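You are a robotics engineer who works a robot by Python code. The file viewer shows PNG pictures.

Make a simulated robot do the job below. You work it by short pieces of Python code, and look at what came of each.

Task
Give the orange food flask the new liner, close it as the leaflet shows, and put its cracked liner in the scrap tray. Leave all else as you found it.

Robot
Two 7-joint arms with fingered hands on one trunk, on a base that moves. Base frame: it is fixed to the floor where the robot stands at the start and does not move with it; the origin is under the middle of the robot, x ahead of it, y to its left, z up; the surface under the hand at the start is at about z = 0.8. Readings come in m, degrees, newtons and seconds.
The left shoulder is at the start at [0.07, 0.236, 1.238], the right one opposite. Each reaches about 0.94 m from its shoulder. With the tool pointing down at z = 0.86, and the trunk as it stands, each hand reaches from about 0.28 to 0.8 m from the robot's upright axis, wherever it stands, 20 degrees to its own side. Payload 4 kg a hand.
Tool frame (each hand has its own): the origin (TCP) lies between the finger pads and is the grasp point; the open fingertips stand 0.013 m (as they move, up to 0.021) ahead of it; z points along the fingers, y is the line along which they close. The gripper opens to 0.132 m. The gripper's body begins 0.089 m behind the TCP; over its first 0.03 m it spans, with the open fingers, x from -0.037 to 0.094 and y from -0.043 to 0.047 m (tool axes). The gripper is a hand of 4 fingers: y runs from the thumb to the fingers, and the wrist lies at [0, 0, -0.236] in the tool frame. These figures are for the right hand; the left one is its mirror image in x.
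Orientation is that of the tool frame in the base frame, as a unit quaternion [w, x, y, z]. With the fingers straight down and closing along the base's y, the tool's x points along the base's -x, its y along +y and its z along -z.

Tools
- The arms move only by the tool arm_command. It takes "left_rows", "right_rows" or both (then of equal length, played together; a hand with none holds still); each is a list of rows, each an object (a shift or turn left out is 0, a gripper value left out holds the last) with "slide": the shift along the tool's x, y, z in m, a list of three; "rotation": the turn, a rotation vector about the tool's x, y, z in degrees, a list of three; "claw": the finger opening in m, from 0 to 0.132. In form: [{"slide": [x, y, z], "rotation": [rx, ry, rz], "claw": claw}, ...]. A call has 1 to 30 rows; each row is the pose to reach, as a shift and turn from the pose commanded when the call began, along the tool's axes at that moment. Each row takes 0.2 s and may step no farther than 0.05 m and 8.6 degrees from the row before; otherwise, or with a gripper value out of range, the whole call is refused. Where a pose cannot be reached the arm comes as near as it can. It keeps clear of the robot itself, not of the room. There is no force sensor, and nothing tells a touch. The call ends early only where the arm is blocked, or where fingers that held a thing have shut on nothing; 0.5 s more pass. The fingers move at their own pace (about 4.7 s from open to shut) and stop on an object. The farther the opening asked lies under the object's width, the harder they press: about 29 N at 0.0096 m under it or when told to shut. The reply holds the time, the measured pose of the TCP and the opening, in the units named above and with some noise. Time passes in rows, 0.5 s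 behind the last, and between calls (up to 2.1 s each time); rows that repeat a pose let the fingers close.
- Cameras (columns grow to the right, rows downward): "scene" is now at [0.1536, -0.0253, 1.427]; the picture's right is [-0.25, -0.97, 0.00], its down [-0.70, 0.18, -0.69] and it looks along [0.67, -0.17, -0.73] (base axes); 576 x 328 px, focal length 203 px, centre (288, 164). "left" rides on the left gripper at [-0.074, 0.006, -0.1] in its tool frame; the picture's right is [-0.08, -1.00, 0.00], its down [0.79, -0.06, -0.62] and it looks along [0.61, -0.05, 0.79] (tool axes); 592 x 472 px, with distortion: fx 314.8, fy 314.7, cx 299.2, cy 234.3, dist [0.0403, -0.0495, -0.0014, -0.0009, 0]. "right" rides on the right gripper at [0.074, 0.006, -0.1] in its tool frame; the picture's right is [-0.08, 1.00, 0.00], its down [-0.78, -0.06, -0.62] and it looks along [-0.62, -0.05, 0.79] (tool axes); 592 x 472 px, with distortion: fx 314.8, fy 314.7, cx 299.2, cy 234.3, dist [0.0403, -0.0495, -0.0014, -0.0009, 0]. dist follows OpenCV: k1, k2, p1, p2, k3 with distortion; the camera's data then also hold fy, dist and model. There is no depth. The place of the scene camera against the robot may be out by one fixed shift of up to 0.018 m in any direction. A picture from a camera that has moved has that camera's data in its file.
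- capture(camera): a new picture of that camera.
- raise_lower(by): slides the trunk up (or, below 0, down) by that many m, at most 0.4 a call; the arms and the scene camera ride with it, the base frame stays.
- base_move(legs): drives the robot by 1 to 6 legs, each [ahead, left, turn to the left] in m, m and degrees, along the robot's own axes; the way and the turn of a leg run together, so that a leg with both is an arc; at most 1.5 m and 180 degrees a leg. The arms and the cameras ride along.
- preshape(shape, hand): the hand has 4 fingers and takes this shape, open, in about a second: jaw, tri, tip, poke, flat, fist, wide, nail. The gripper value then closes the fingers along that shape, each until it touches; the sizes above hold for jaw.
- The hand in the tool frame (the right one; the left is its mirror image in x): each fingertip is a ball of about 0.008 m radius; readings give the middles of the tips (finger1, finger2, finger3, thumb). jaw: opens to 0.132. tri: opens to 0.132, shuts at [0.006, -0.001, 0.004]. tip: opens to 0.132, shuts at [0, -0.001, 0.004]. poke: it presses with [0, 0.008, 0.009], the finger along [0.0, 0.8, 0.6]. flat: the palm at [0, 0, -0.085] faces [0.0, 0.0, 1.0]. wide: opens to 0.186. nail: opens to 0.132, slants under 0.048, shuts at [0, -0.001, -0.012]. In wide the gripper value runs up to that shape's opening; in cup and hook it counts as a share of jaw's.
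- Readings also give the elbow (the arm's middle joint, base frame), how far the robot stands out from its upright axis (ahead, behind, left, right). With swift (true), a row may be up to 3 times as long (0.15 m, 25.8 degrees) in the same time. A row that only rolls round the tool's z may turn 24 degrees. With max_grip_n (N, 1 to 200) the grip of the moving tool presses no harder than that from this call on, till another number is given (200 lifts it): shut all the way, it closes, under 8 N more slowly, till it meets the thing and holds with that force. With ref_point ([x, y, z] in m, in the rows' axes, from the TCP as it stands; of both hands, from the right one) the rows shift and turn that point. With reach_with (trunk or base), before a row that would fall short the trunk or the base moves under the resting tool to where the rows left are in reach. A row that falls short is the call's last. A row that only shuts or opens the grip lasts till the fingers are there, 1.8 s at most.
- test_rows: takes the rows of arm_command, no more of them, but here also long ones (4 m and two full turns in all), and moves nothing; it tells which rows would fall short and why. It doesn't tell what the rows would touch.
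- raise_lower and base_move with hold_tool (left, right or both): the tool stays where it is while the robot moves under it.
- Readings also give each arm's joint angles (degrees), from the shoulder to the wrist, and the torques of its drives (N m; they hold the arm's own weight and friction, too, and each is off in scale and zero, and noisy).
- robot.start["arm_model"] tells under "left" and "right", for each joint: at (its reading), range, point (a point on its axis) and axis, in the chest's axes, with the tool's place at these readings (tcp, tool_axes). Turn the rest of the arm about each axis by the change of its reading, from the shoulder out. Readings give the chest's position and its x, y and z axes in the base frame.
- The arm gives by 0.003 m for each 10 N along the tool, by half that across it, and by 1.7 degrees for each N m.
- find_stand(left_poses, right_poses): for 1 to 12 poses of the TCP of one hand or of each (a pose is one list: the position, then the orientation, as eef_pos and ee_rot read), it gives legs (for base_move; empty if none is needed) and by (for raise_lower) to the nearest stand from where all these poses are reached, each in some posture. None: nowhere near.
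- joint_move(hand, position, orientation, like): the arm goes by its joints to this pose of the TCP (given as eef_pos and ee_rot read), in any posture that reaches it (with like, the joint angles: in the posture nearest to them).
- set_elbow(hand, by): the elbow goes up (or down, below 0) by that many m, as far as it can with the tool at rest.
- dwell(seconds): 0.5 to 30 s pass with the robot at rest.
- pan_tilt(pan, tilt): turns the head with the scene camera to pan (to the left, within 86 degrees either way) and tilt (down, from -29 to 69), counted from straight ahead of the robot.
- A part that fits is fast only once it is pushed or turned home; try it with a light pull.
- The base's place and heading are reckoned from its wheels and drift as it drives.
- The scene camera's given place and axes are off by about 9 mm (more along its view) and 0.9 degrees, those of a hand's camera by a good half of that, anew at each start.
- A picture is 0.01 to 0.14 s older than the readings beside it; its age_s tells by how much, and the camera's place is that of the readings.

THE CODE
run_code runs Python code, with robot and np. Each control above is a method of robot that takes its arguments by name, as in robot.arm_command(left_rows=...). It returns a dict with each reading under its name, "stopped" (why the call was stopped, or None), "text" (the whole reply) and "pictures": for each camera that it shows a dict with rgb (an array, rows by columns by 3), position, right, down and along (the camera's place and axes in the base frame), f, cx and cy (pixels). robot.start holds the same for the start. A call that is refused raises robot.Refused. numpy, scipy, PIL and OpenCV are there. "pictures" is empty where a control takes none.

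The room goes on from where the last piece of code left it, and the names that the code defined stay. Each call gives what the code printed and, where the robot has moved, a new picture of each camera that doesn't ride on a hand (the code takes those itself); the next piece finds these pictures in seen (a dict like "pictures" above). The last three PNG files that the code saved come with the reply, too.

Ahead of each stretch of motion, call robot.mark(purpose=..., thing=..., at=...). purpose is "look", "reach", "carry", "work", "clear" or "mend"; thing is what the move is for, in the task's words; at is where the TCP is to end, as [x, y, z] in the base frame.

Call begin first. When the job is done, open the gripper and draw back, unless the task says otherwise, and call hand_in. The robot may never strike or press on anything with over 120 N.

Request:
begin()

```text
The code runs in /workdir/runs/start0.
clock: 0.0
left_eef_pos: [0.5867, 0.2478, 1.2026]
left_ee_rot: [-0.001, 0.0, 1.0, 0.0]
left_opening: 0.1317
left_shape: jaw
left_fingertips: [[-0.0235, 0.0736, 0.0048], [-0.0009, 0.0741, 0.0052], [0.023, 0.0737, 0.0048], [0.0005, -0.0755, 0.0037]]
left_joint angles: [143.2, 18.5, -140.4, 75.9, -79.5, 53.9, -140.7]
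left_joint torques: [20.41, -2.04, 5.57, -6.12, -0.05, 0.06, -0.02]
left_elbow: [0.2921, 0.3267, 1.493]
right_eef_pos: [0.5282, -0.2703, 1.13]
right_ee_rot: [-0.001, 0.0, 1.0, 0.0]
right_opening: 0.1317
right_shape: jaw
right_fingertips: [[0.0223, 0.0746, 0.0052], [-0.0002, 0.0738, 0.0047], [-0.0233, 0.0736, 0.0049], [-0.0002, -0.0757, 0.0036]]
right_joint angles: [-34.9, 146.3, 42.9, 100.4, -72.2, 40.5, 54.2]
right_joint torques: [18.28, 5.57, 7.59, -4.35, -0.19, 0.15, -0.01]
right_elbow: [0.2621, -0.41, 1.4738]
trunk travel left (down, up): [-0.717, 0.223]
robot x, y, heading: [-0.002, 0.0005, -0.1]
stands out: [0.687, 0.288, 0.409, 0.495]
chest position: [0.0058, 0.0, 1.2388]
chest axes: [[1.0, 0.0, -0.0036], [0.0, 1.0, 0.0003], [0.0036, -0.0003, 1.0]]
head pan, tilt: [-14.2, 46.4]
at 0 s; pictures: scene
```

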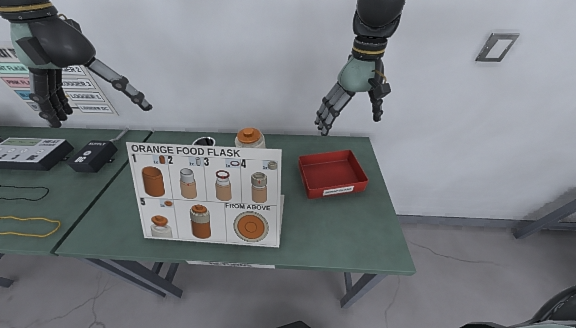

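```python
from PIL import Image
import cv2, json
print(robot.start.keys())
print(json.dumps(robot.start['arm_model'], default=lambda o: np.array(o).tolist()))
def save(p,name,scale=1,crop=None):
    im=Image.fromarray(np.array(p['rgb']).astype(np.uint8))
    if crop: im=im.crop(crop)
    if scale!=1: im=im.resize((int(im.width*scale),int(im.height*scale)),Image.LANCZOS)
    im.save(name)
P={}
for c in ['scene','left','right']:
    r=robot.capture(camera=c)
    P[c]=r['pictures'][c]
    print({k:v for k,v in P[c].items() if k!='rgb'})
save(P['scene'],'s.png',6,(115,115,300,260))
save(P['left'],'l.png',2); save(P['right'],'r.png',2)
```

```text
dict_keys(['stopped', 'text', 'clock', 'left_eef_pos', 'left_ee_rot', 'left_opening', 'left_shape', 'left_fingertips', 'left_joint angles', 'left_joint torques', 'left_elbow', 'right_eef_pos', 'right_ee_rot', 'right_opening', 'right_shape', 'right_fingertips', 'right_joint angles', 'right_joint torques', 'right_elbow', 'trunk travel left (down, up)', 'robot x, y, heading', 'stands out', 'chest position', 'chest axes', 'head pan, tilt', 'pictures', 'arm_model'])
{"left": {"at": [143.22, 18.55, -140.39, 75.9, -79.53, 53.92, -140.73], "range": [[-66.0, 170.0], [-23.0, 147.0], [-147.0, 147.0], [2.0, 144.0], [-84.0, 84.0], [-115.0, 115.0], [-172.0, 172.0]], "point": [[0.0655, 0.1626, 0.0005], [0.0655, 0.2358, 0.0005], [0.1244, 0.269, 0.0798], [0.2849, 0.3274, 0.2556], [0.536, 0.1992, 0.2526], [0.5764, 0.2483, 0.2066], [0.5767, 0.2483, 0.1516]], "axis": [[0.0, -1.0, 0.0003], [-0.8031, 0.0002, 0.5958], [-0.5649, -0.3183, -0.7613], [0.3661, 0.7302, -0.5769], [-0.3678, -0.4559, -0.8105], [-0.7741, 0.6331, -0.0049], [-0.0062, 0.0001, 1.0]], "slides": [false, false, false, false, false, false, false], "tcp": [0.5779, 0.2482, -0.0297], "tool_axes":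 [[-1.0, 0.0001, -0.0062], [0.0001, 1.0, -0.0001], [0.0062, -0.0001, -1.0]]}, "right": {"at": [-34.87, 146.29, 42.86, 100.35, -72.24, 40.54, 54.23], "range": [[-66.0, 170.0], [-23.0, 147.0], [-147.0, 147.0], [2.0, 144.0], [-84.0, 84.0], [-115.0, 115.0], [-172.0, 172.0]], "point": [[0.0655, -0.1619, 0.0006], [0.0655, -0.2352, 0.0006], [0.1148, -0.293, 0.0719], [0.2555, -0.4101, 0.235], [0.4762, -0.2402, 0.1917], [0.518, -0.2701, 0.1323], [0.5183, -0.2701, 0.0773]], "axis": [[0.0, -1.0, 0.0003], [-0.8225, 0.0002, 0.5687], [0.4731, -0.5548, 0.6844], [-0.3282, 0.6099, 0.7213], [0.6123, -0.4441, 0.6541], [0.5849, 0.8111, 0.0032], [0.0063, -0.0006, -1.0]], "slides": [false, false, false, false, false, false, false], "tcp": [0.5195, -0.2702, -0.104], "tool_axes": [[-1.0, 0.0004, -0.0063], [0.0004, 1.0, -0.0006], [0.0063, -0.0006, -1.0]]}}
{'position': array([ 0.1536, -0.0253,  1.427 ]), 'right': array([-2.452e-01, -9.695e-01,  6.000e-04]), 'down': array([-0.7041,  0.1776, -0.6875]), 'along': array([ 0.6664, -0.169 , -0.7262]), 'f': 202.9, 'cx': 288.0, 'cy': 164.0, 'age_s': 0.045}
{'position': array([0.6606, 0.2517, 1.305 ]), 'right': array([ 0.0758, -0.9971, -0.0011]), 'down': array([-0.7847, -0.0603,  0.617 ]), 'along': array([-0.6153, -0.046 , -0.787 ]), 'f': 314.8, 'cx': 299.2, 'cy': 234.3, 'fy': 314.7, 'dist': array([ 0.0403, -0.0495, -0.0014, -0.0009,  0.    ]), 'model': 'radial', 'age_s': 0.043}
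{'position': array([ 0.4536, -0.2648,  1.2293]), 'right': array([ 7.610e-02,  9.971e-01, -3.000e-04]), 'down': array([ 0.786 , -0.0597,  0.6154]), 'along': array([ 0.6136, -0.047 , -0.7882]), 'f': 314.8, 'cx': 299.2, 'cy': 234.3, 'fy': 314.7, 'dist': array([ 0.0403, -0.0495, -0.0014, -0.0009,  0.    ]), 'model': 'radial', 'age_s': 0.042}
at 0 s; pictures: s.png, l.png, r.png
```

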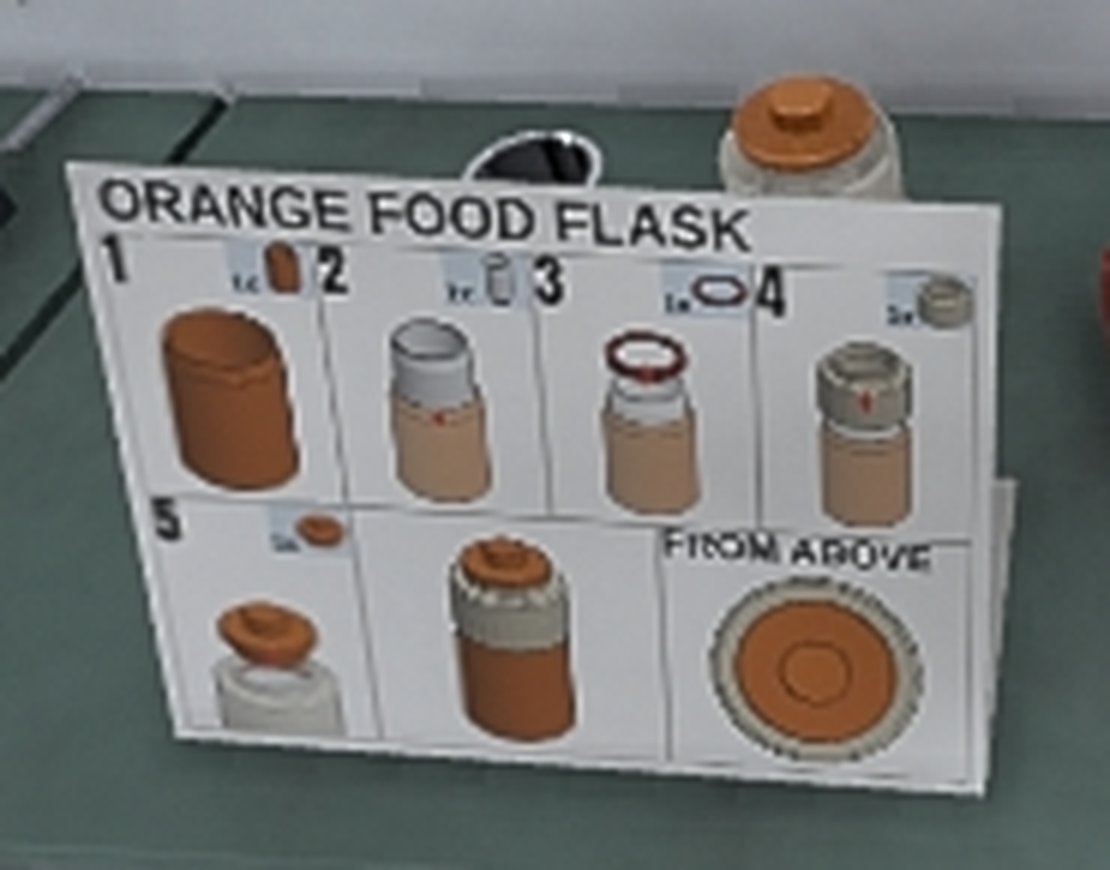

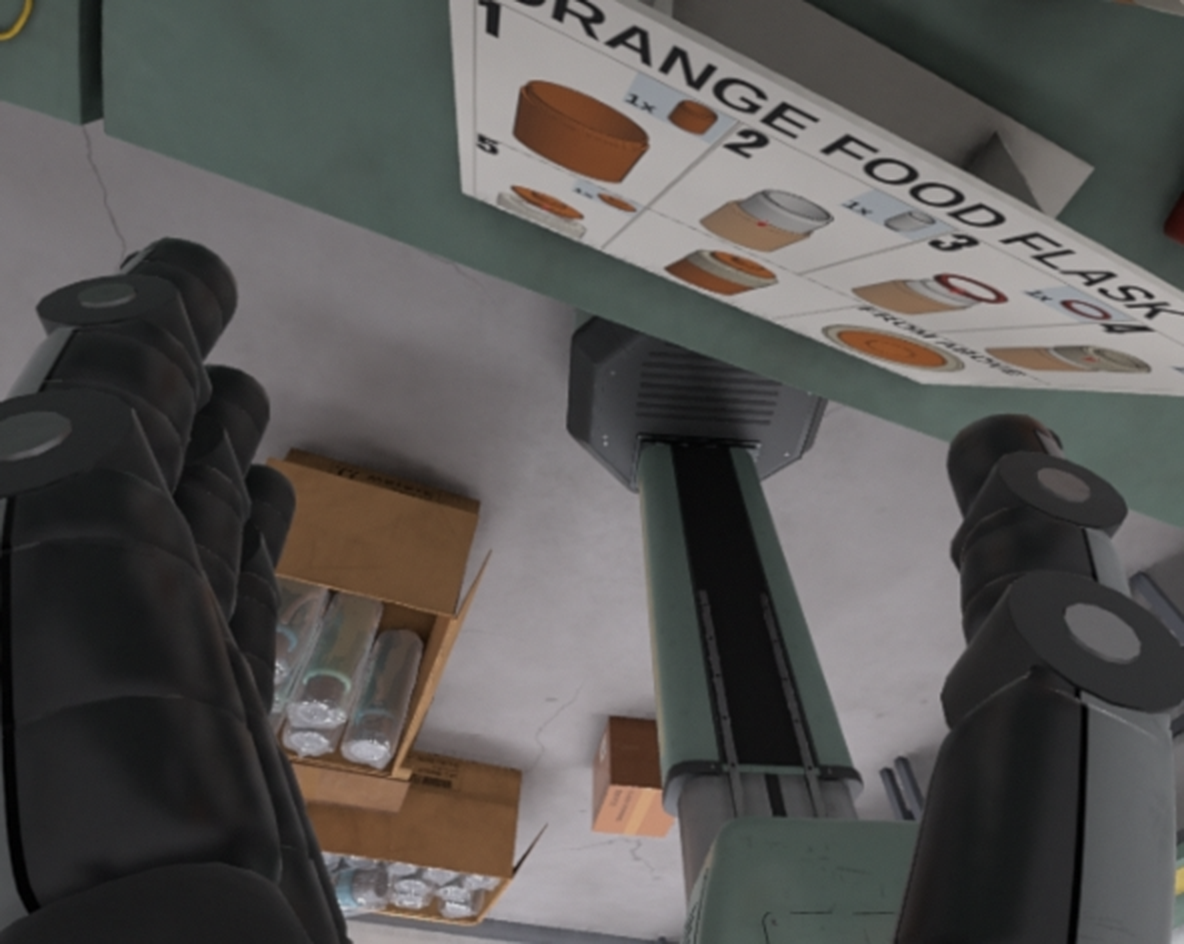

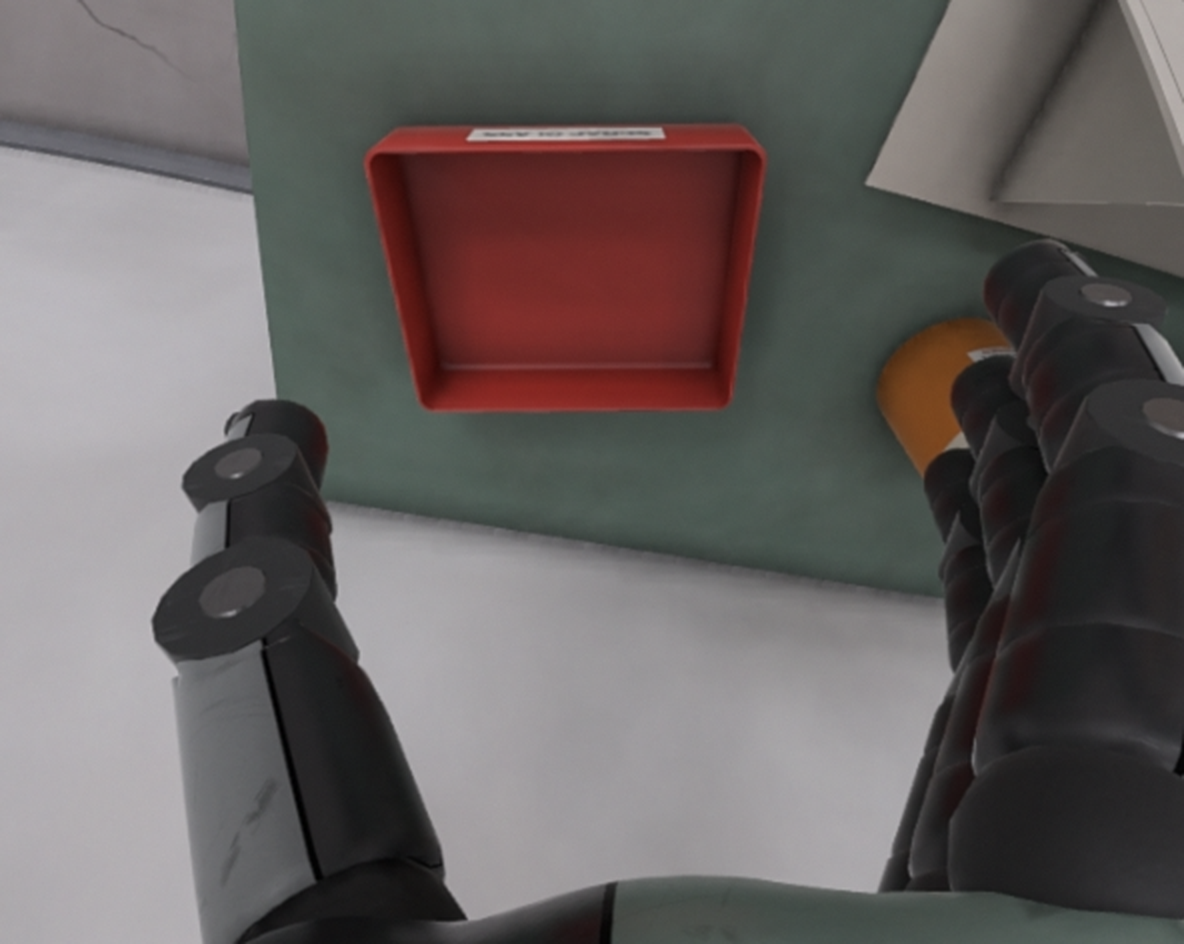

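```python
from scipy.spatial.transform import Rotation as Rot
def ray(p,u,v):
    f=p['f']; fy=p.get('fy',f)
    if 'dist' in p and p['dist'] is not None:
        K=np.array([[f,0,p['cx']],[0,fy,p['cy']],[0,0,1.]])
        x,y=cv2.undistortPoints(np.array([[[u,v]]],float),K,np.array(p['dist'],float))[0,0]
    else:
        x=(u-p['cx'])/f; y=(v-p['cy'])/fy
    d=np.array(p['along'])+x*np.array(p['right'])+y*np.array(p['down'])
    return np.array(p['position']),d/np.linalg.norm(d)
def onz(p,u,v,z):
    o,d=ray(p,u,v); return o+d*(z-o[2])/d[2]
def proj(p,X):
    X=np.atleast_2d(np.array(X,float))-np.array(p['position'])
    x=X@np.array(p['right']); y=X@np.array(p['down']); z=X@np.array(p['along'])
    x=x/z;y=y/z
    if 'dist' in p and p['dist'] is not None:
        k1,k2,p1,p2,k3=p['dist']; r2=x*x+y*y; q=1+k1*r2+k2*r2*r2+k3*r2**3
        x,y=x*q+2*p1*x*y+p2*(r2+2*x*x), y*q+p1*(r2+2*y*y)+2*p2*x*y
    return np.c_[p['cx']+p['f']*x,p['cy']+p.get('fy',p['f'])*y]
def tri(obs):
    A=np.zeros((3,3));b=np.zeros(3);R=[]
    for p,u,v in obs:
        o,d=ray(p,u,v);M=np.eye(3)-np.outer(d,d);A+=M;b+=M@o;R.append((o,M))
    X=np.linalg.solve(A,b)
    return X,[np.linalg.norm(M@(X-o)) for o,M in R]
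np.set_printoptions(precision=4,suppress=True)
S=P['scene'];L=P['left'];Rr=P['right']
save(S,'s.png',2.5)
# tray corners
for a,b in [((298,156),(732,407)),((350,150),(422,407)),((368,184),(367,152)),((307,193),(765,150))]:
    print('tray',tri([(S,*a),(Rr,b[0]/2,b[1]/2)]))
print('leaf bl',tri([(S,144,238),(L,463/2,193/2)]))
print('leaf br',tri([(S,279.5,247.5),(L,920/2,383/2)]))
for n,a in dict(tfr=(415,271),tbr=(370,137),tfl=(55,254),tbl=(153,131),lbl=(144,238),lbr=(279.5,247.5),foot=(284,195)).items(): print(n,onz(S,*a,0.8))
print(onz(Rr,867/2,184/2,.8), onz(L,1093/2,168/2,.8), tri([(Rr,867/2,184/2),(L,1093/2,168/2),(S,284,195)]))
print(onz(Rr,955/2,395/2,.8),onz(Rr,879/2,395/2,.8))
```

```text
tray (array([ 0.6743, -0.1967,  0.8922]), [np.float64(0.0008899823673541584), np.float64(0.0008899823673539751)])
tray (array([ 0.646 , -0.3881,  0.9083]), [np.float64(0.003699591343964546), np.float64(0.0036995913439646175)])
tray (array([ 0.5153, -0.4001,  0.8589]), [np.float64(0.007859721980519393), np.float64(0.007859721980519466)])
tray (array([ 0.5315, -0.1848,  0.8586]), [np.float64(0.003933051710321111), np.float64(0.0039330517103210935)])
leaf bl (array([0.5232, 0.3432, 0.8085]), [np.float64(0.0009106101084039077), np.float64(0.000910610108403863)])
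leaf br (array([ 0.3912, -0.0593,  0.8072]), [np.float64(2.7647270813660208e-05), np.float64(2.7647270813655553e-05)])
tfr [ 0.2352 -0.4183  0.8   ]
tbr [ 0.8068 -0.6029  0.8   ]
tfl [0.5399 0.5964 0.8   ]
tbl [1.1164 0.4308 0.8   ]
lbl [0.528  0.3492 0.8   ]
lbr [ 0.394  -0.0597  0.8   ]
foot [ 0.5788 -0.1179  0.8   ]
[ 0.5722 -0.1027  0.8   ] [ 0.576  -0.1227  0.8   ] (array([ 0.5725, -0.1125,  0.8125]), [np.float64(0.0062541781689063065), np.float64(0.005763062659656684), np.float64(0.0041156698215221)])
[ 0.7361 -0.0046  0.8   ] [ 0.7313 -0.0641  0.8   ]
at 0 s; pictures: s.png
```

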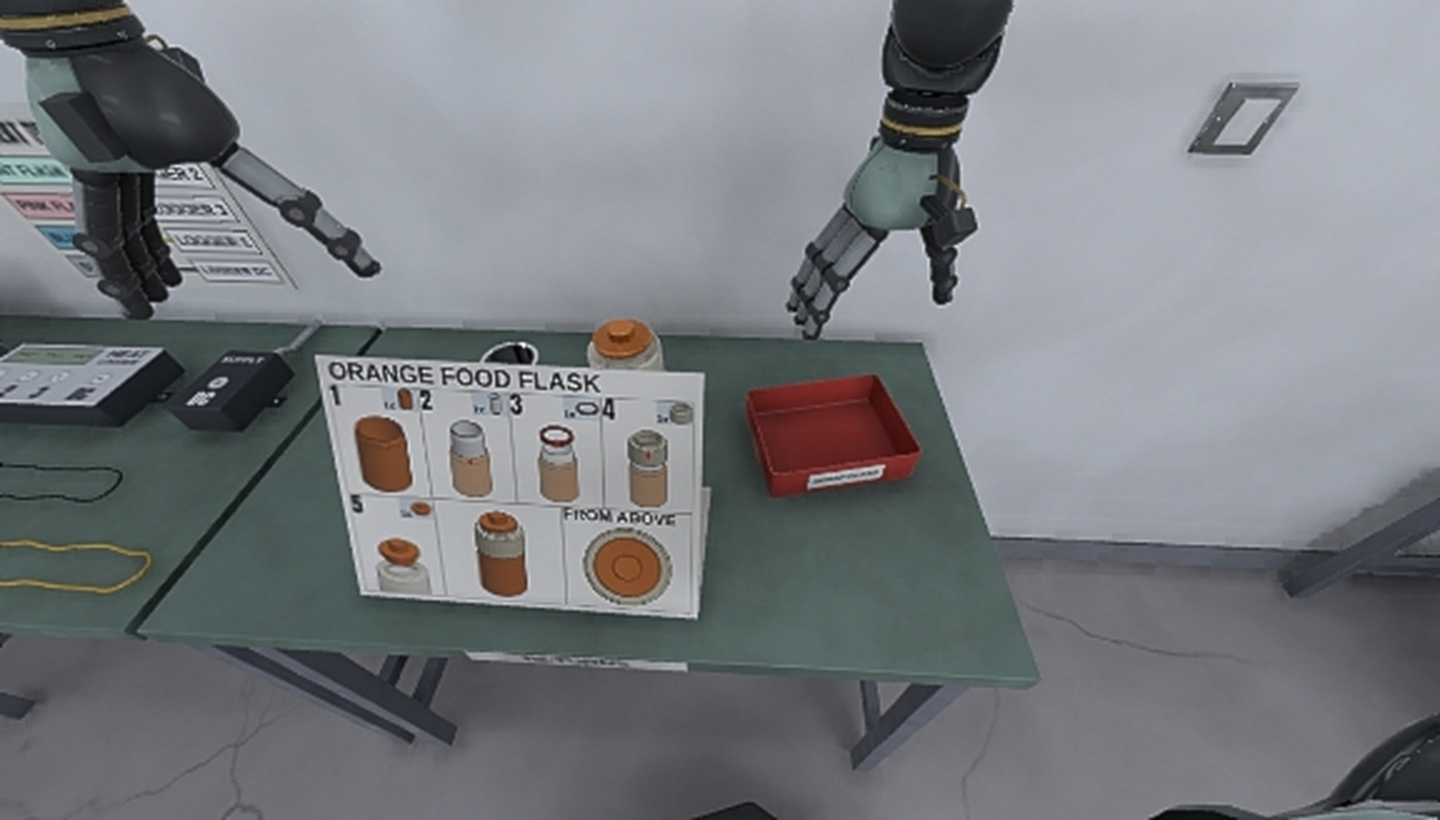

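```python
def c6(x,y): return (115+x/6-0.5,115+y/6-0.5)
for n,a,b in [('1',c6(116,262),(491,20)),('2',c6(334,272),(748,143)),('3',c6(549,281),(955,243)),('4',c6(770,292),(1128,327)),('5',c6(166,521),(487,146)),('bl',c6(174,738),(463,193)),('br',c6(985,794),(920,383))]:
    print(n,tri([(S,*a),(L,b[0]/2,b[1]/2)]))
for z in [0.95,1.0,1.05,1.08,1.1]:
    print(z,'stopper',onz(S,*c6(801,98),z),'liner',onz(S,*c6(533,165),z),'tl',onz(S,*c6(68,163),z),'tr',onz(S,*c6(1002,207),z))
save(S,'s.png',8,(170,245,290,280))
save(Rr,'r.png',4,(400,0,592,260))
save(L,'l.png',4,(300,0,592,200))
```

```text
1 (array([0.6434, 0.2894, 1.0305]), [np.float64(0.0008198908704510371), np.float64(0.0008198908704508733)])
2 (array([0.6116, 0.1906, 1.0313]), [np.float64(0.0011370553996379814), np.float64(0.0011370553996379225)])
3 (array([0.5805, 0.0949, 1.0328]), [np.float64(0.0014037746078891416), np.float64(0.0014037746078891964)])
4 (array([ 0.5496, -0.0016,  1.0332]), [np.float64(0.002009197300649525), np.float64(0.0020091973006494813)])
5 (array([0.5792, 0.3084, 0.918 ]), [np.float64(0.0007269470761872669), np.float64(0.0007269470761872185)])
bl (array([0.5237, 0.3431, 0.8112]), [np.float64(0.0012864707839058823), np.float64(0.001286470783905895)])
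br (array([ 0.3928, -0.0573,  0.8102]), [np.float64(0.00020328866307817923), np.float64(0.00020328866307818728)])
0.95 stopper [ 0.7983 -0.0307  0.95  ] liner [0.7719 0.133  0.95  ] tl [0.8423 0.4043 0.95  ] tr [ 0.6666 -0.132   0.95  ]
1.0 stopper [ 0.7308 -0.0301  1.    ] liner [0.7071 0.1164 1.    ] tl [0.7701 0.3593 1.    ] tr [ 0.6128 -0.1208  1.    ]
1.05 stopper [ 0.6632 -0.0295  1.05  ] liner [0.6423 0.0998 1.05  ] tl [0.6979 0.3142 1.05  ] tr [ 0.559  -0.1096  1.05  ]
1.08 stopper [ 0.6226 -0.0292  1.08  ] liner [0.6034 0.0898 1.08  ] tl [0.6546 0.2872 1.08  ] tr [ 0.5268 -0.1029  1.08  ]
1.1 stopper [ 0.5956 -0.029   1.1   ] liner [0.5775 0.0832 1.1   ] tl [0.6257 0.2692 1.1   ] tr [ 0.5053 -0.0984  1.1   ]
at 0 s; pictures: s.png, r.png, l.png
```

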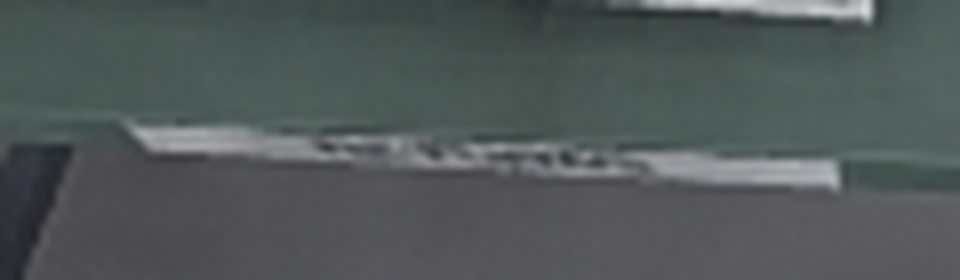

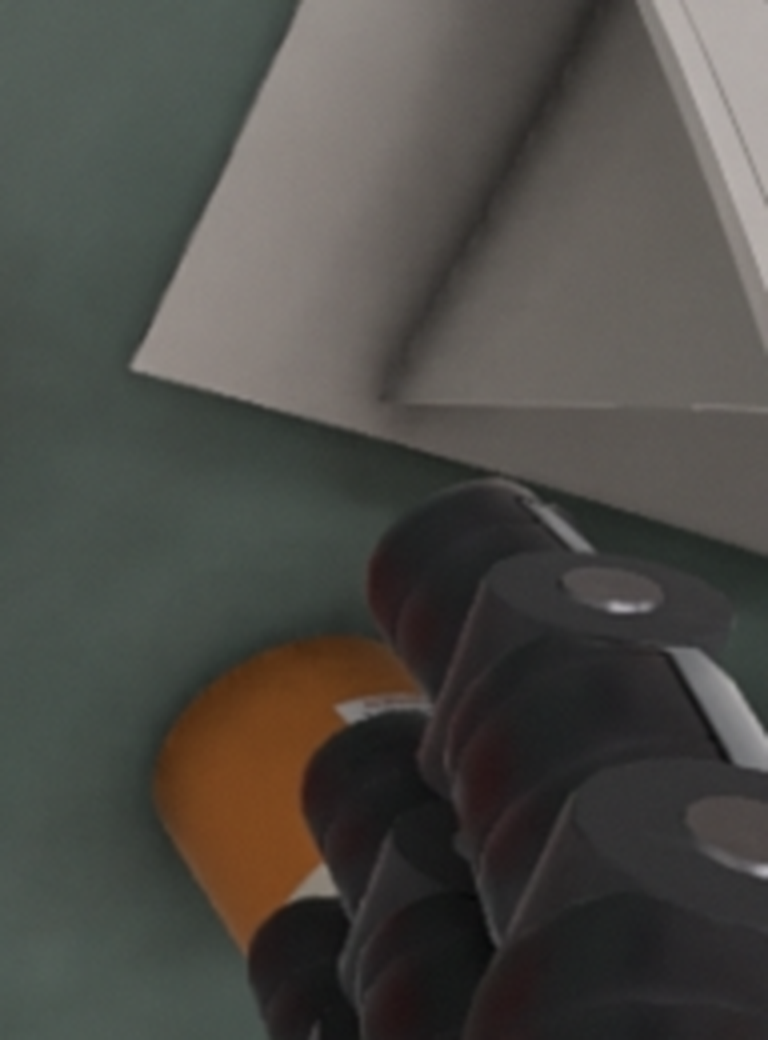

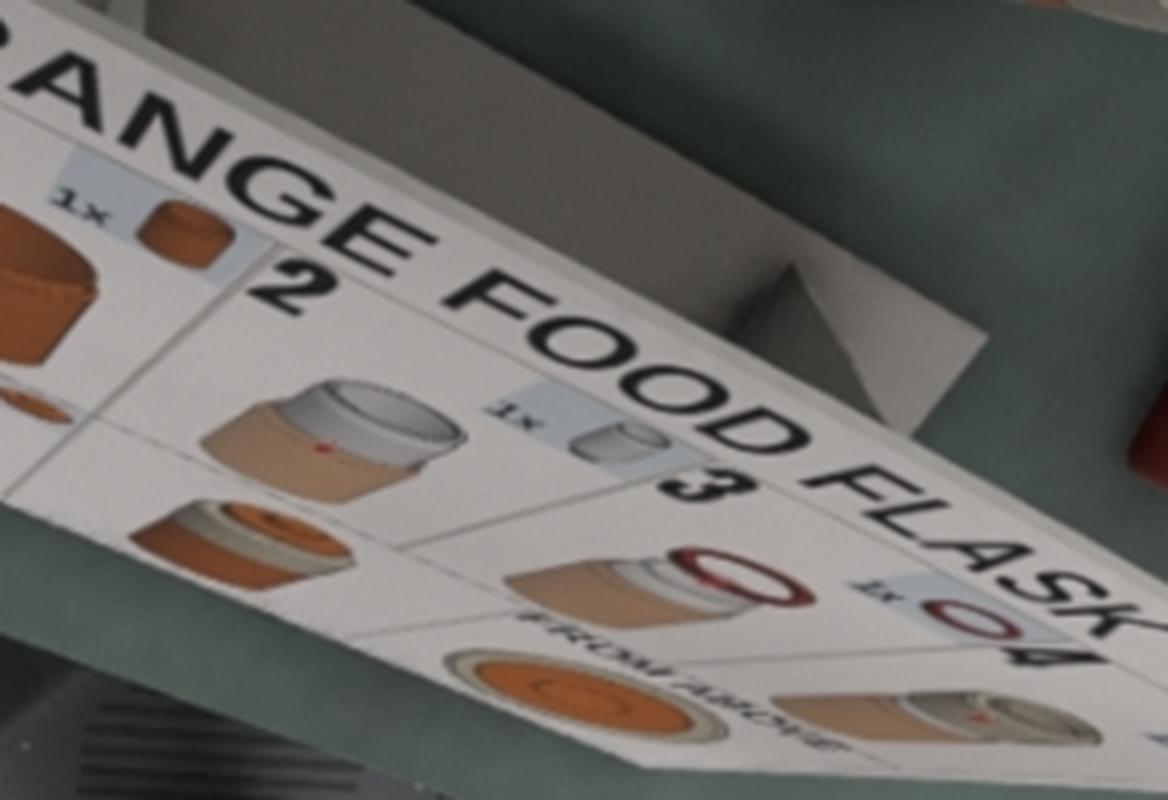

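```python
from scipy.optimize import least_squares
AM=robot.start['arm_model']
def fk(h,q):
    m=AM[h]; R=np.eye(3); t=np.zeros(3); pts=[]; axs=[]
    for i in range(7):
        p=np.array(m['point'][i]); a=np.array(m['axis'][i]); a=a/np.linalg.norm(a)
        pts.append(R@p+t); axs.append(R@a)
        Ri=Rot.from_rotvec(a*np.radians(q[i]-m['at'][i])).as_matrix()
        t=R@(p-Ri@p)+t; R=R@Ri
    T0=np.array(m['tool_axes']).T
    return R@np.array(m['tcp'])+t, R@T0, np.array(pts), np.array(axs)
def chest(r): return np.array(r['chest position']), np.array(r['chest axes']).T
def ik(h,pos,Rm,ch,q0,w=0.0005):
    cp,cR=ch; p=cR.T@(np.array(pos)-cp); Rc=cR.T@Rm
    rg=np.array(AM[h]['range'],float)
    q0=np.clip(q0,rg[:,0]+1.1,rg[:,1]-1.1)
    def f(q):
        a,b,_,_=fk(h,q)
        return np.r_[(a-p),0.3*Rot.from_matrix(b@Rc.T).as_rotvec(),w*np.radians(q-q0)]
    def J(q):
        a,b,pts,axs=fk(h,q)
        return np.r_[np.cross(axs,a-pts).T,0.3*axs.T,w*np.eye(7)]*np.pi/180
    s=least_squares(f,q0,J,bounds=(rg[:,0]+1,rg[:,1]-1),max_nfev=60)
    e=np.linalg.norm(s.fun[:6]); pts=fk(h,s.x)[2]@cR.T+cp
    return s.x,e,pts
def q2R(q): return Rot.from_quat([q[1],q[2],q[3],q[0]]).as_matrix()
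def R2q(R): x,y,z,w=Rot.from_matrix(R).as_quat(); return [float(w),float(x),float(y),float(z)]
for h in ['left','right']:
    a,b,pts,axs=fk(h,np.zeros(7)); print(h,a,'\n',b,'\n',pts,'\n',axs)
print(robot.start['text'])
```

```text
left [ 0.0688  0.2353 -0.9418] 
 [[-0.0001  1.      0.0038]
 [ 1.      0.0001 -0.0004]
 [-0.0004  0.0038 -1.    ]] 
 [[ 0.0655  0.1626  0.0005]
 [ 0.0655  0.2358  0.0005]
 [ 0.0658  0.2358 -0.1038]
 [ 0.0981  0.2357 -0.3467]
 [ 0.0677  0.2356 -0.627 ]
 [ 0.068   0.2355 -0.7055]
 [ 0.0682  0.2355 -0.7605]] 
 [[ 0.     -1.      0.0003]
 [ 1.      0.      0.0037]
 [-0.0036  0.0004  1.    ]
 [ 0.0001 -1.      0.0003]
 [ 1.      0.      0.0037]
 [ 0.0001 -1.      0.0003]
 [-0.0038  0.0004  1.    ]]
right [ 0.0691 -0.2355 -0.9417] 
 [[ 0.0001  1.      0.0037]
 [ 1.     -0.0001 -0.0003]
 [-0.0003  0.0037 -1.    ]] 
 [[ 0.0655 -0.1619  0.0006]
 [ 0.0655 -0.2352  0.0006]
 [ 0.0659 -0.2352 -0.1036]
 [ 0.0982 -0.2354 -0.3466]
 [ 0.0679 -0.2354 -0.6269]
 [ 0.0681 -0.2354 -0.7054]
 [ 0.0684 -0.2354 -0.7604]] 
 [[ 0.     -1.      0.0003]
 [-1.      0.     -0.0036]
 [ 0.0037 -0.0003 -1.    ]
 [-0.0002 -1.      0.0003]
 [-1.      0.0002 -0.0037]
 [-0.0002 -1.      0.0003]
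 [ 0.0037 -0.0003 -1.    ]]
clock: 0.0
left_eef_pos: [0.5867, 0.2478, 1.2026]
left_ee_rot: [-0.001, 0.0, 1.0, 0.0]
left_opening: 0.1317
left_shape: jaw
left_fingertips: [[-0.0235, 0.0736, 0.0048], [-0.0009, 0.0741, 0.0052], [0.023, 0.0737, 0.0048], [0.0005, -0.0755, 0.0037]]
left_joint angles: [143.2, 18.5, -140.4, 75.9, -79.5, 53.9, -140.7]
left_joint torques: [20.41, -2.04, 5.57, -6.12, -0.05, 0.06, -0.02]
left_elbow: [0.2921, 0.3267, 1.493]
right_eef_pos: [0.5282, -0.2703, 1.13]
right_ee_rot: [-0.001, 0.0, 1.0, 0.0]
right_opening: 0.1317
right_shape: jaw
right_fingertips: [[0.0223, 0.0746, 0.0052], [-0.0002, 0.0738, 0.0047], [-0.0233, 0.0736, 0.0049], [-0.0002, -0.0757, 0.0036]]
right_joint angles: [-34.9, 146.3, 42.9, 100.4, -72.2, 40.5, 54.2]
right_joint torques: [18.28, 5.57, 7.59, -4.35, -0.19, 0.15, -0.01]
right_elbow: [0.2621, -0.41, 1.4738]
trunk travel left (down, up): [-0.717, 0.223]
robot x, y, heading: [-0.002, 0.0005, -0.1]
stands out: [0.687, 0.288, 0.409, 0.495]
chest position: [0.0058, 0.0, 1.2388]
chest axes: [[1.0, 0.0, -0.0036], [0.0, 1.0, 0.0003], [0.0036, -0.0003, 1.0]]
head pan, tilt: [-14.2, 46.4]
at 0 s; pictures: none, as the robot has not moved
```

```python
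th=np.radians(-17.0); TU=np.array([np.cos(th),np.sin(th),0]); TV=np.array([-np.sin(th),np.cos(th),0]); TZ=np.array([0,0,1.])
TM=np.c_[TU,TV,TZ]
def uv(p): return TM.T@np.array(p)
def xy(p): return TM@np.array(p)
for n,a in dict(rfoot=(343,307),lfoot=(180,296),base=(299,321)).items(): print(n,uv(onz(S,*a,0.0)),uv(onz(S,*a,0.25)))
for a in [(570,345),(570,430),(640,490),(825,400),(810,450),(760,480),(640,445),(755,450)]: print(a,onz(L,a[0]/2,a[1]/2,0.25))
for a in [(665,775),(860,780),(720,825)]: print(a,onz(L,a[0]/2,a[1]/2,0.9),onz(L,a[0]/2,a[1]/2,1.0),onz(L,a[0]/2,a[1]/2,1.15))
def Rz(d): return Rot.from_euler('z',d,degrees=True).as_matrix()
RD=np.diag([-1.,1,-1])
def down(yaw): return Rz(yaw)@RD
def mkR(z,y):
    z=np.array(z,float);z/=np.linalg.norm(z);y=np.array(y,float);y-=z*(y@z);y/=np.linalg.norm(y);return np.c_[np.cross(y,z),y,z]
rng=np.random.default_rng(0)
def sols(h,pos,Rm,ch,n=20):
    rg=np.array(AM[h]['range']);out=[]
    for i in range(n):
        q,e,pts=ik(h,pos,Rm,ch,rng.uniform(rg[:,0],rg[:,1]))
        if e<1e-3: out.append((np.min(np.minimum(q-rg[:,0],rg[:,1]-q)),q,pts))
    return sorted(out,key=lambda t:-t[0])
for cz in [1.24,1.36,1.45]:
    ch=(np.array([0.126,0.0,cz]),np.eye(3))
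    print('cz',cz)
    for yaw in [0,-90,180,90]:
        for m,q,pts in sols('left',[0.71,0.19,0.96],down(yaw),ch,8)[:3]: print(' L',yaw,round(m),q.round(),pts[3])
    for tilt in [15,35]:
      for az in [70,90]:
        z=[np.cos(np.radians(az))*np.cos(np.radians(tilt)),np.sin(np.radians(az))*np.cos(np.radians(tilt)),-np.sin(np.radians(tilt))]
        y=[np.sin(np.radians(az)),-np.cos(np.radians(az)),0]
        Rm=mkR(z,y)
        if Rm[2,0]<0: Rm=mkR(z,-np.array(y))
        for m,q,pts in sols('right',[0.71,0.19,0.86],Rm,ch,8)[:3]: print(' R',tilt,az,Rm[:,1].round(1),round(m),q.round(),pts[3])
```

```text
rfoot [ 0.3769 -0.2892  0.    ] [ 0.3379 -0.2349  0.25  ]
lfoot [0.3838 0.679  0.    ] [0.3436 0.5636 0.25  ]
base [ 0.2996 -0.0346  0.    ] [ 0.2742 -0.0249  0.25  ]
(570, 345) [0.1202 0.2641 0.25  ]
(570, 430) [-0.0693  0.2551  0.25  ]
(640, 490) [-0.2166  0.0948  0.25  ]
(825, 400) [ 0.0392 -0.2385  0.25  ]
(810, 450) [-0.082  -0.2438  0.25  ]
(760, 480) [-0.1688 -0.1596  0.25  ]
(640, 445) [-0.0958  0.109   0.25  ]
(755, 450) [-0.0905 -0.1305  0.25  ]
(665, 775) [-0.1587  0.1021  0.9   ] [0.0436 0.139  1.    ] [0.347  0.1944 1.15  ]
(860, 780) [-0.1519 -0.1568  0.9   ] [ 0.0487 -0.0559  1.    ] [0.3497 0.0954 1.15  ]
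(720, 825) [-0.2999  0.0014  0.9   ] [-0.0628  0.0632  1.    ] [0.293  0.1559 1.15  ]
cz 1.24
 L 0 1 [ 102.   30. -104.   84.  -83.   11. -126.] [0.5022 0.3824 1.3005]
 L 0 1 [ 102.   30. -104.   84.  -83.   11. -126.] [0.5022 0.3824 1.3005]
 L -90 1 [ 102.   30. -104.   84.  -83.   11.  144.] [0.5022 0.3823 1.3005]
 L 180 1 [ 125.   17. -146.   92.  -45.   32.   71.] [0.4816 0.3206 1.4144]
 L 90 1 [ 102.   30. -104.   84.  -83.   11.  -36.] [0.5022 0.3823 1.3005]
 L 90 1 [ 102.   30. -104.   84.  -83.   11.  -36.] [0.5022 0.3823 1.3005]
 L 90 1 [ 102.   30. -104.   84.  -83.   11.  -36.] [0.5022 0.3823 1.3005]
 R 15 70 [ 0.9 -0.3 -0. ] 23 [ 56.  19. -93.  79.   2.   5. 149.] [ 0.4715 -0.3196  1.0507]
 R 15 70 [ 0.9 -0.3 -0. ] 1 [ 17. -22.   7.  70. -64. -35.  76.] [ 0.3193 -0.1087  0.9418]
 R 15 90 [ 1. -0.  0.] 30 [ 50.   7. -60.  53. -47.  24. 114.] [ 0.4675 -0.2519  1.028 ]
 R 15 90 [ 1. -0.  0.] 17 [  66.   12. -105.   61.    2.   35.  155.] [ 0.5053 -0.2783  1.0946]
 R 15 90 [ 1. -0.  0.] 1 [  77.    1. -146.   53.   46.   24. -166.] [ 0.5253 -0.2218  1.1406]
 R 35 70 [ 0.9 -0.3 -0. ] 25 [ 55.  15. -74.  81. -34. -13. 147.] [ 0.478  -0.2948  1.0509]
 R 35 70 [ 0.9 -0.3 -0. ] 12 [ 25. -11. -17.  76. -59. -45. 103.] [ 0.3657 -0.1615  0.9476]
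 R 35 70 [ 0.9 -0.3 -0. ] 4 [  96.    0. -143.   83.   15.   -6. -161.] [ 0.5396 -0.2176  1.2531]
 R 35 90 [ 1. -0.  0.] 25 [ 54.   4. -56.  58. -59.  -0. 119.] [ 0.4839 -0.2359  1.0505]
 R 35 90 [ 1. -0.  0.] 6 [ 40. -17.   2.  48. -78. -49.  86.] [ 0.4315 -0.1352  1.0081]
 R 35 90 [ 1. -0.  0.] 2 [  92.   -1. -144.   67.   21.   22. -170.] [ 0.5393 -0.2125  1.228 ]
cz 1.36
 L 0 14 [ 104.   22. -133.   84.  -54.   17. -118.] [0.5172 0.3451 1.4206]
 L -90 11 [  91.   28. -108.   80.  -73.    4.  142.] [0.5116 0.3742 1.3557]
 L -90 1 [ 81.  29. -91.  76. -83.  -6. 137.] [0.5055 0.3794 1.3117]
 L 180 1 [ 81.  29. -91.  76. -83.  -6.  47.] [0.5056 0.3793 1.3117]
 L 180 1 [ 81.  29. -91.  76. -83.  -6.  47.] [0.5056 0.3793 1.3117]
 L 90 22 [ 100.   25. -125.   83.  -60.   13.  -31.] [0.516  0.3567 1.4014]
 L 90 19 [  97.   26. -120.   82.  -65.   10.  -34.] [0.5147 0.3642 1.3859]
 L 90 1 [ 110.   16. -146.   87.  -41.   22.  -20.] [0.5179 0.3157 1.4537]
 R 15 70 [ 0.9 -0.3 -0. ] 1 [ 24. -22.  23.  39. -57. -31.  45.] [ 0.3537 -0.1168  1.0755]
 R 15 90 [ 1. -0.  0.] 15 [  51.   -8. -104.   17.    3.   56.  148.] [ 0.4526 -0.1571  1.1429]
 R 15 90 [ 1. -0.  0.] 14 [ 51.  -8. -99.  16.  -7.  57. 138.] [ 0.4546 -0.1534  1.1468]
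 R 15 90 [ 1. -0.  0.] 13 [ 51.  -9. -98.  15.  -7.  57. 137.] [ 0.4545 -0.1522  1.1472]
 R 35 70 [ 0.9 -0.3 -0. ] 4 [ 20. -19.  -2.  58. -45. -43.  67.] [ 0.3344 -0.1204  1.0639]
 R 35 70 [ 0.9 -0.3 -0. ] 1 [  78.   -4. -146.   63.   19.   -1. -167.] [ 0.5239 -0.1952  1.2628]
 R 35 70 [ 0.9 -0.3 -0. ] 1 [  76.   -2. -141.   64.   17.   -0. -171.] [ 0.5228 -0.2051  1.2558]
 R 35 90 [ 1. -0.  0.] 24 [  63.    1. -105.   44.  -19.   30.  143.] [ 0.4976 -0.2087  1.1956]
 R 35 90 [ 1. -0.  0.] 24 [  64.    1. -108.   44.  -15.   30.  147.] [ 0.4998 -0.209   1.1996]
 R 35 90 [ 1. -0.  0.] 22 [ 57.  -1. -85.  38. -37.  24. 123.] [ 0.4852 -0.197   1.1765]
cz 1.45
 L 0 11 [  23.   -0.  -10.   80.   16. -104.   83.] [0.3583 0.2292 1.1443]
 L 0 11 [  24.   -5.    6.   78.  -31. -104.  117.] [0.3624 0.2061 1.148 ]
 L 0 8 [  29.   -8.   16.   72.  -61. -107.  139.] [0.3844 0.1936 1.163 ]
 L -90 11 [  23.   -3.   -2.   80.   -7. -104.   10.] [0.3556 0.2177 1.1433]
 L -90 4 [  34.    5.  -31.   66.   78. -111.  -52.] [0.4079 0.247  1.1773]
 L 180 11 [  23.   -3.   -1.   80.  -10. -104.  -78.] [0.3559 0.2163 1.1435]
 L 180 1 [  98.   14. -146.   77.  -38.   18.   68.] [0.5329 0.3032 1.4724]
 L 180 1 [ 63.  25. -73.  64. -83. -23.  34.] [0.4876 0.3574 1.3122]
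 L 90 22 [  89.   22. -125.   74.  -56.    8.  -35.] [0.523  0.3411 1.4258]
 L 90 14 [  77.   26. -102.   69.  -70.   -5.  -46.] [0.5083 0.3596 1.3733]
 L 90 8 [  30.    4.  -25.   72.   62. -107.  140.] [0.3903 0.2441 1.1641]
 R 35 70 [ 0.9 -0.3 -0. ] 22 [ 46.  -1. -91.  38. -13.  12. 136.] [ 0.4431 -0.1949  1.2125]
 R 35 70 [ 0.9 -0.3 -0. ] 13 [ 34. -10. -32.  28. -37.  -7.  81.] [ 0.4049 -0.1576  1.1859]
 R 35 70 [ 0.9 -0.3 -0. ] 1 [  59.   -9. -146.   36.   22.    9. -169.] [ 0.471  -0.1636  1.2547]
at 0 s; pictures: none, as the robot has not moved
```

```python
from scipy.optimize import minimize
def side(az,tilt):
    z=[np.cos(np.radians(az))*np.cos(np.radians(tilt)),np.sin(np.radians(az))*np.cos(np.radians(tilt)),-np.sin(np.radians(tilt))]
    return mkR(z,[np.sin(np.radians(az)),-np.cos(np.radians(az)),0])
LEAF=np.array([[0.39+0.165*s,0.058+0.432*t,0.81+0.25*s] for s in np.linspace(0,1,16) for t in np.linspace(0,1,22)])
def segd(a,b,X):
    d=b-a;t=np.clip((X-a)@d/(d@d),0,1);return np.linalg.norm(X-a-t[:,None]*d,axis=1).min()
def family(h,pos,Rm,ch,q0):
    rg=np.array(AM[h]['range']);out=[]
    for q3 in [-135,-120,-105,-90,-75,-60]:
        qq=np.array(q0,float);qq[2]=q3
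        q,e,pts=ik(h,pos,Rm,ch,qq)
        if e<1e-3: out.append((np.min(np.minimum(q-rg[:,0],rg[:,1]-q)),q,pts))
    return sorted(out,key=lambda t:-t[0])
for u0,v0,cz in [(0.14,0.07,1.30),(0.14,0.07,1.36),(0.18,0.07,1.36),(0.18,0.0,1.36),(0.18,0.12,1.36)]:
    ch=(np.array([u0+0.006,v0,cz]),np.eye(3)); print(u0,v0,cz)
    for n,p in dict(flask=[.71,.19,.95],up=[.71,.19,1.12],liner=[.706,.357,.92],tray=[.65,-.1,.93],trayup=[.65,-.1,1.05],park=[.72,.55,.83],park2=[.84,.28,.82]).items():
        o=family('left',p,down(90),ch,[100,25,-125,83,-60,13,-31])
        print('  L',n,(round(o[0][0]),o[0][1].round(),round(segd(o[0][2][3],o[0][2][5],LEAF),3)) if o else None)
    for az,t in [(90,10),(90,20),(105,10),(80,15)]:
        o=family('right',[.71,.19,.86],side(az,t),ch,[56,10,-90,60,-10,25,140])
        print('  R',az,t,(round(o[0][0]),o[0][1].round(),round(segd(o[0][2][3],o[0][2][5],LEAF),3)) if o else None)
```

```text
0.14 0.07 1.3
  L flask (22, array([ 106.,   18., -124.,   89.,  -62.,   16.,  -20.]), np.float64(0.2))
  L up (10, array([ 123.,   19., -119.,   89.,  -74.,   31.,  -24.]), np.float64(0.334))
  L liner (21, array([ 104.,   39., -126.,   90.,  -63.,   11.,  -40.]), np.float64(0.173))
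  L tray (1, array([ 87., -22., -99.,  49., -83.,   3., -19.]), np.float64(0.168))
  L trayup (2, array([ 107.,  -21., -106.,   58.,  -80.,   26.,  -12.]), np.float64(0.275))
  L park (25, array([  87.,   48., -121.,   61.,  -59.,   14.,  -72.]), np.float64(0.123))
  L park2 (3, array([  83.,    2., -144.,   29.,  -50.,   40.,  -44.]), np.float64(0.148))
  R 90 10 (40, array([ 50.,  17., -84.,  56., -19.,  44., 128.]), np.float64(0.204))
  R 90 20 (43, array([ 54.,  20., -84.,  63., -26.,  32., 129.]), np.float64(0.192))
  R 105 10 (26, array([  59.,    3., -106.,   29.,   -2.,   72.,  144.]), np.float64(0.177))
  R 80 15 (42, array([ 45.,  23., -77.,  71., -18.,  24., 130.]), np.float64(0.185))
0.14 0.07 1.36
  L flask (21, array([  97.,   18., -121.,   84.,  -63.,   10.,  -24.]), np.float64(0.2))
  L up (14, array([ 117.,   20., -120.,   90.,  -70.,   26.,  -21.]), np.float64(0.334))
  L liner (22, array([  93.,   39., -121.,   85.,  -62.,    5.,  -43.]), np.float64(0.175))
  L tray None
  L trayup (2, array([  98.,  -21., -104.,   55.,  -80.,   16.,  -13.]), np.float64(0.279))
  L park (28, array([  77.,   43., -116.,   51.,  -56.,   13.,  -76.]), np.float64(0.125))
  L park2 None
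  R 90 10 (32, array([ 49.,   9., -97.,  37.,  -2.,  55., 138.]), np.float64(0.18))
  R 90 20 (36, array([ 54.,  13., -97.,  50., -12.,  41., 135.]), np.float64(0.178))
  R 105 10 None
  R 80 15 (41, array([ 45.,  18., -86.,  57.,  -9.,  32., 131.]), np.float64(0.175))
0.18 0.07 1.36
  L flask (22, array([ 101.,   20., -125.,   95.,  -58.,    8.,  -16.]), np.float64(0.2))
  L up (15, array([ 119.,   23., -118.,  101.,  -69.,   23.,  -15.]), np.float64(0.334))
  L liner (22, array([  94.,   44., -120.,   95.,  -62.,    1.,  -40.]), np.float64(0.177))
  L tray (4, array([  80.,  -19., -100.,   56.,  -79.,   -5.,  -14.]), np.float64(0.178))
  L trayup (5, array([ 101.,  -18., -104.,   69.,  -77.,   16.,   -3.]), np.float64(0.283))
  L park (27, array([  76.,   52., -112.,   64.,  -57.,    6.,  -74.]), np.float64(0.134))
  L park2 (24, array([  75.,    8., -120.,   31.,  -60.,   18.,  -58.]), np.float64(0.173))
  R 90 10 (39, array([ 47.,  16., -94.,  53.,  -5.,  46., 133.]), np.float64(0.201))
  R 90 20 (42, array([ 50.,  19., -92.,  62., -16.,  33., 129.]), np.float64(0.191))
  R 105 10 (20, array([  52.,   -0., -107.,   22.,   -0.,   73.,  139.]), np.float64(0.166))
  R 80 15 (45, array([ 39.,  22., -80.,  67., -13.,  26., 125.]), np.float64(0.183))
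0.18 0.0 1.36
  L flask (23, array([  99.,   31., -123.,   97.,  -61.,    5.,  -25.]), np.float64(0.2))
  L up (14, array([ 121.,   32., -123.,  104.,  -70.,   22.,  -22.]), np.float64(0.334))
  L liner (22, array([  95.,   51., -123.,   92.,  -62.,    3.,  -49.]), np.float64(0.175))
  L tray (14, array([  91.,   -9., -114.,   78.,  -67.,    6.,   -2.]), np.float64(0.197))
  L trayup (15, array([ 106.,   -7., -110.,   86.,  -69.,   18.,    3.]), np.float64(0.289))
  L park (29, array([  76.,   51., -117.,   52.,  -55.,   15.,  -82.]), np.float64(0.124))
  L park2 (24, array([  75.,   14., -118.,   30.,  -60.,   18.,  -65.]), np.float64(0.17))
  R 90 10 (29, array([ 47.,   6., -94.,  44.,  -5.,  45., 133.]), np.float64(0.205))
  R 90 20 (33, array([ 52.,  10., -97.,  55., -11.,  31., 135.]), np.float64(0.195))
  R 105 10 None
  R 80 15 (36, array([ 45.,  13., -92.,  61.,  -2.,  24., 135.]), np.float64(0.187))
0.18 0.12 1.36
  L flask (24, array([  99.,   13., -123.,   91.,  -59.,    9.,  -13.]), np.float64(0.2))
  L up (14, array([ 117.,   17., -115.,   97.,  -70.,   24.,  -11.]), np.float64(0.334))
  L liner (21, array([  97.,   36., -126.,   96.,  -58.,    3.,  -31.]), np.float64(0.179))
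  L tray None
  L trayup None
  L park (28, array([  81.,   49., -119.,   72.,  -54.,    5.,  -64.]), np.float64(0.146))
  L park2 (24, array([  74.,    1., -121.,   26.,  -60.,   19.,  -55.]), np.float64(0.168))
  R 90 10 (44, array([ 45.,  21., -87.,  55., -16.,  49., 124.]), np.float64(0.193))
  R 90 20 (48, array([ 48.,  25., -86.,  64., -23.,  35., 124.]), np.float64(0.185))
  R 105 10 (28, array([  53.,    8., -107.,   30.,   -0.,   73.,  138.]), np.float64(0.167))
  R 80 15 (47, array([ 39.,  28., -80.,  70., -14.,  29., 125.]), np.float64(0.178))
at 0 s; pictures: none, as the robot has not moved
```

```python
goal=xy([0.18,0.02,0]); leg=Rz(8.5)@(goal-np.array([-0.002,0,0]))
robot.mark(purpose="reach",thing="orange food flask",at=xy([0.767,0.268,1.30]).tolist())
r=robot.raise_lower(by=0.10)
r=robot.base_move(legs=[[float(leg[0]),float(leg[1]),-17.0]])
print(r['text'])
def cap(*cs):
    return [robot.capture(camera=c)['pictures'][c] for c in cs]
S1,L1,R1=cap('scene','left','right')
save(S1,'s.png',2.5);save(L1,'l.png',2);save(R1,'r.png',2)
```

```text
clock: 4.2
left_eef_pos: [0.8148, 0.0357, 1.3017]
left_ee_rot: [-0.001, 0.146, 0.989, 0.001]
left_opening: 0.1317
left_shape: jaw
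left_fingertips: [[-0.0235, 0.0736, 0.0048], [-0.0009, 0.0741, 0.0052], [0.023, 0.0737, 0.0048], [0.0005, -0.0755, 0.0037]]
left_joint angles: [143.2, 18.6, -140.2, 76.0, -79.7, 53.8, -140.8]
left_joint torques: [20.37, -1.8, 5.9, -5.69, -0.22, -0.09, 0.01]
left_elbow: [0.553, 0.1978, 1.5934]
right_eef_pos: [0.6088, -0.4445, 1.2292]
right_ee_rot: [-0.002, 0.145, 0.989, 0.0]
right_opening: 0.1317
right_shape: jaw
right_fingertips: [[0.0223, 0.0746, 0.0052], [-0.0002, 0.0738, 0.0047], [-0.0233, 0.0736, 0.0049], [-0.0002, -0.0757, 0.0036]]
right_joint angles: [-34.9, 146.2, 42.9, 100.5, -72.3, 40.5, 54.3]
right_joint torques: [18.77, 5.08, 7.98, -4.21, -0.27, 0.03, 0.01]
right_elbow: [0.3113, -0.5008, 1.5734]
trunk travel left (down, up): [-0.818, 0.122]
robot x, y, heading: [0.18, -0.0329, -16.6]
stands out: [0.688, 0.288, 0.41, 0.496]
chest position: [0.1862, -0.0345, 1.3376]
chest axes: [[0.9579, -0.287, -0.0046], [0.287, 0.9579, 0.0006], [0.0042, -0.0018, 1.0]]
head pan, tilt: [-14.2, 46.4]
at 4 s; pictures: scene, s.png, l.png, r.png
```

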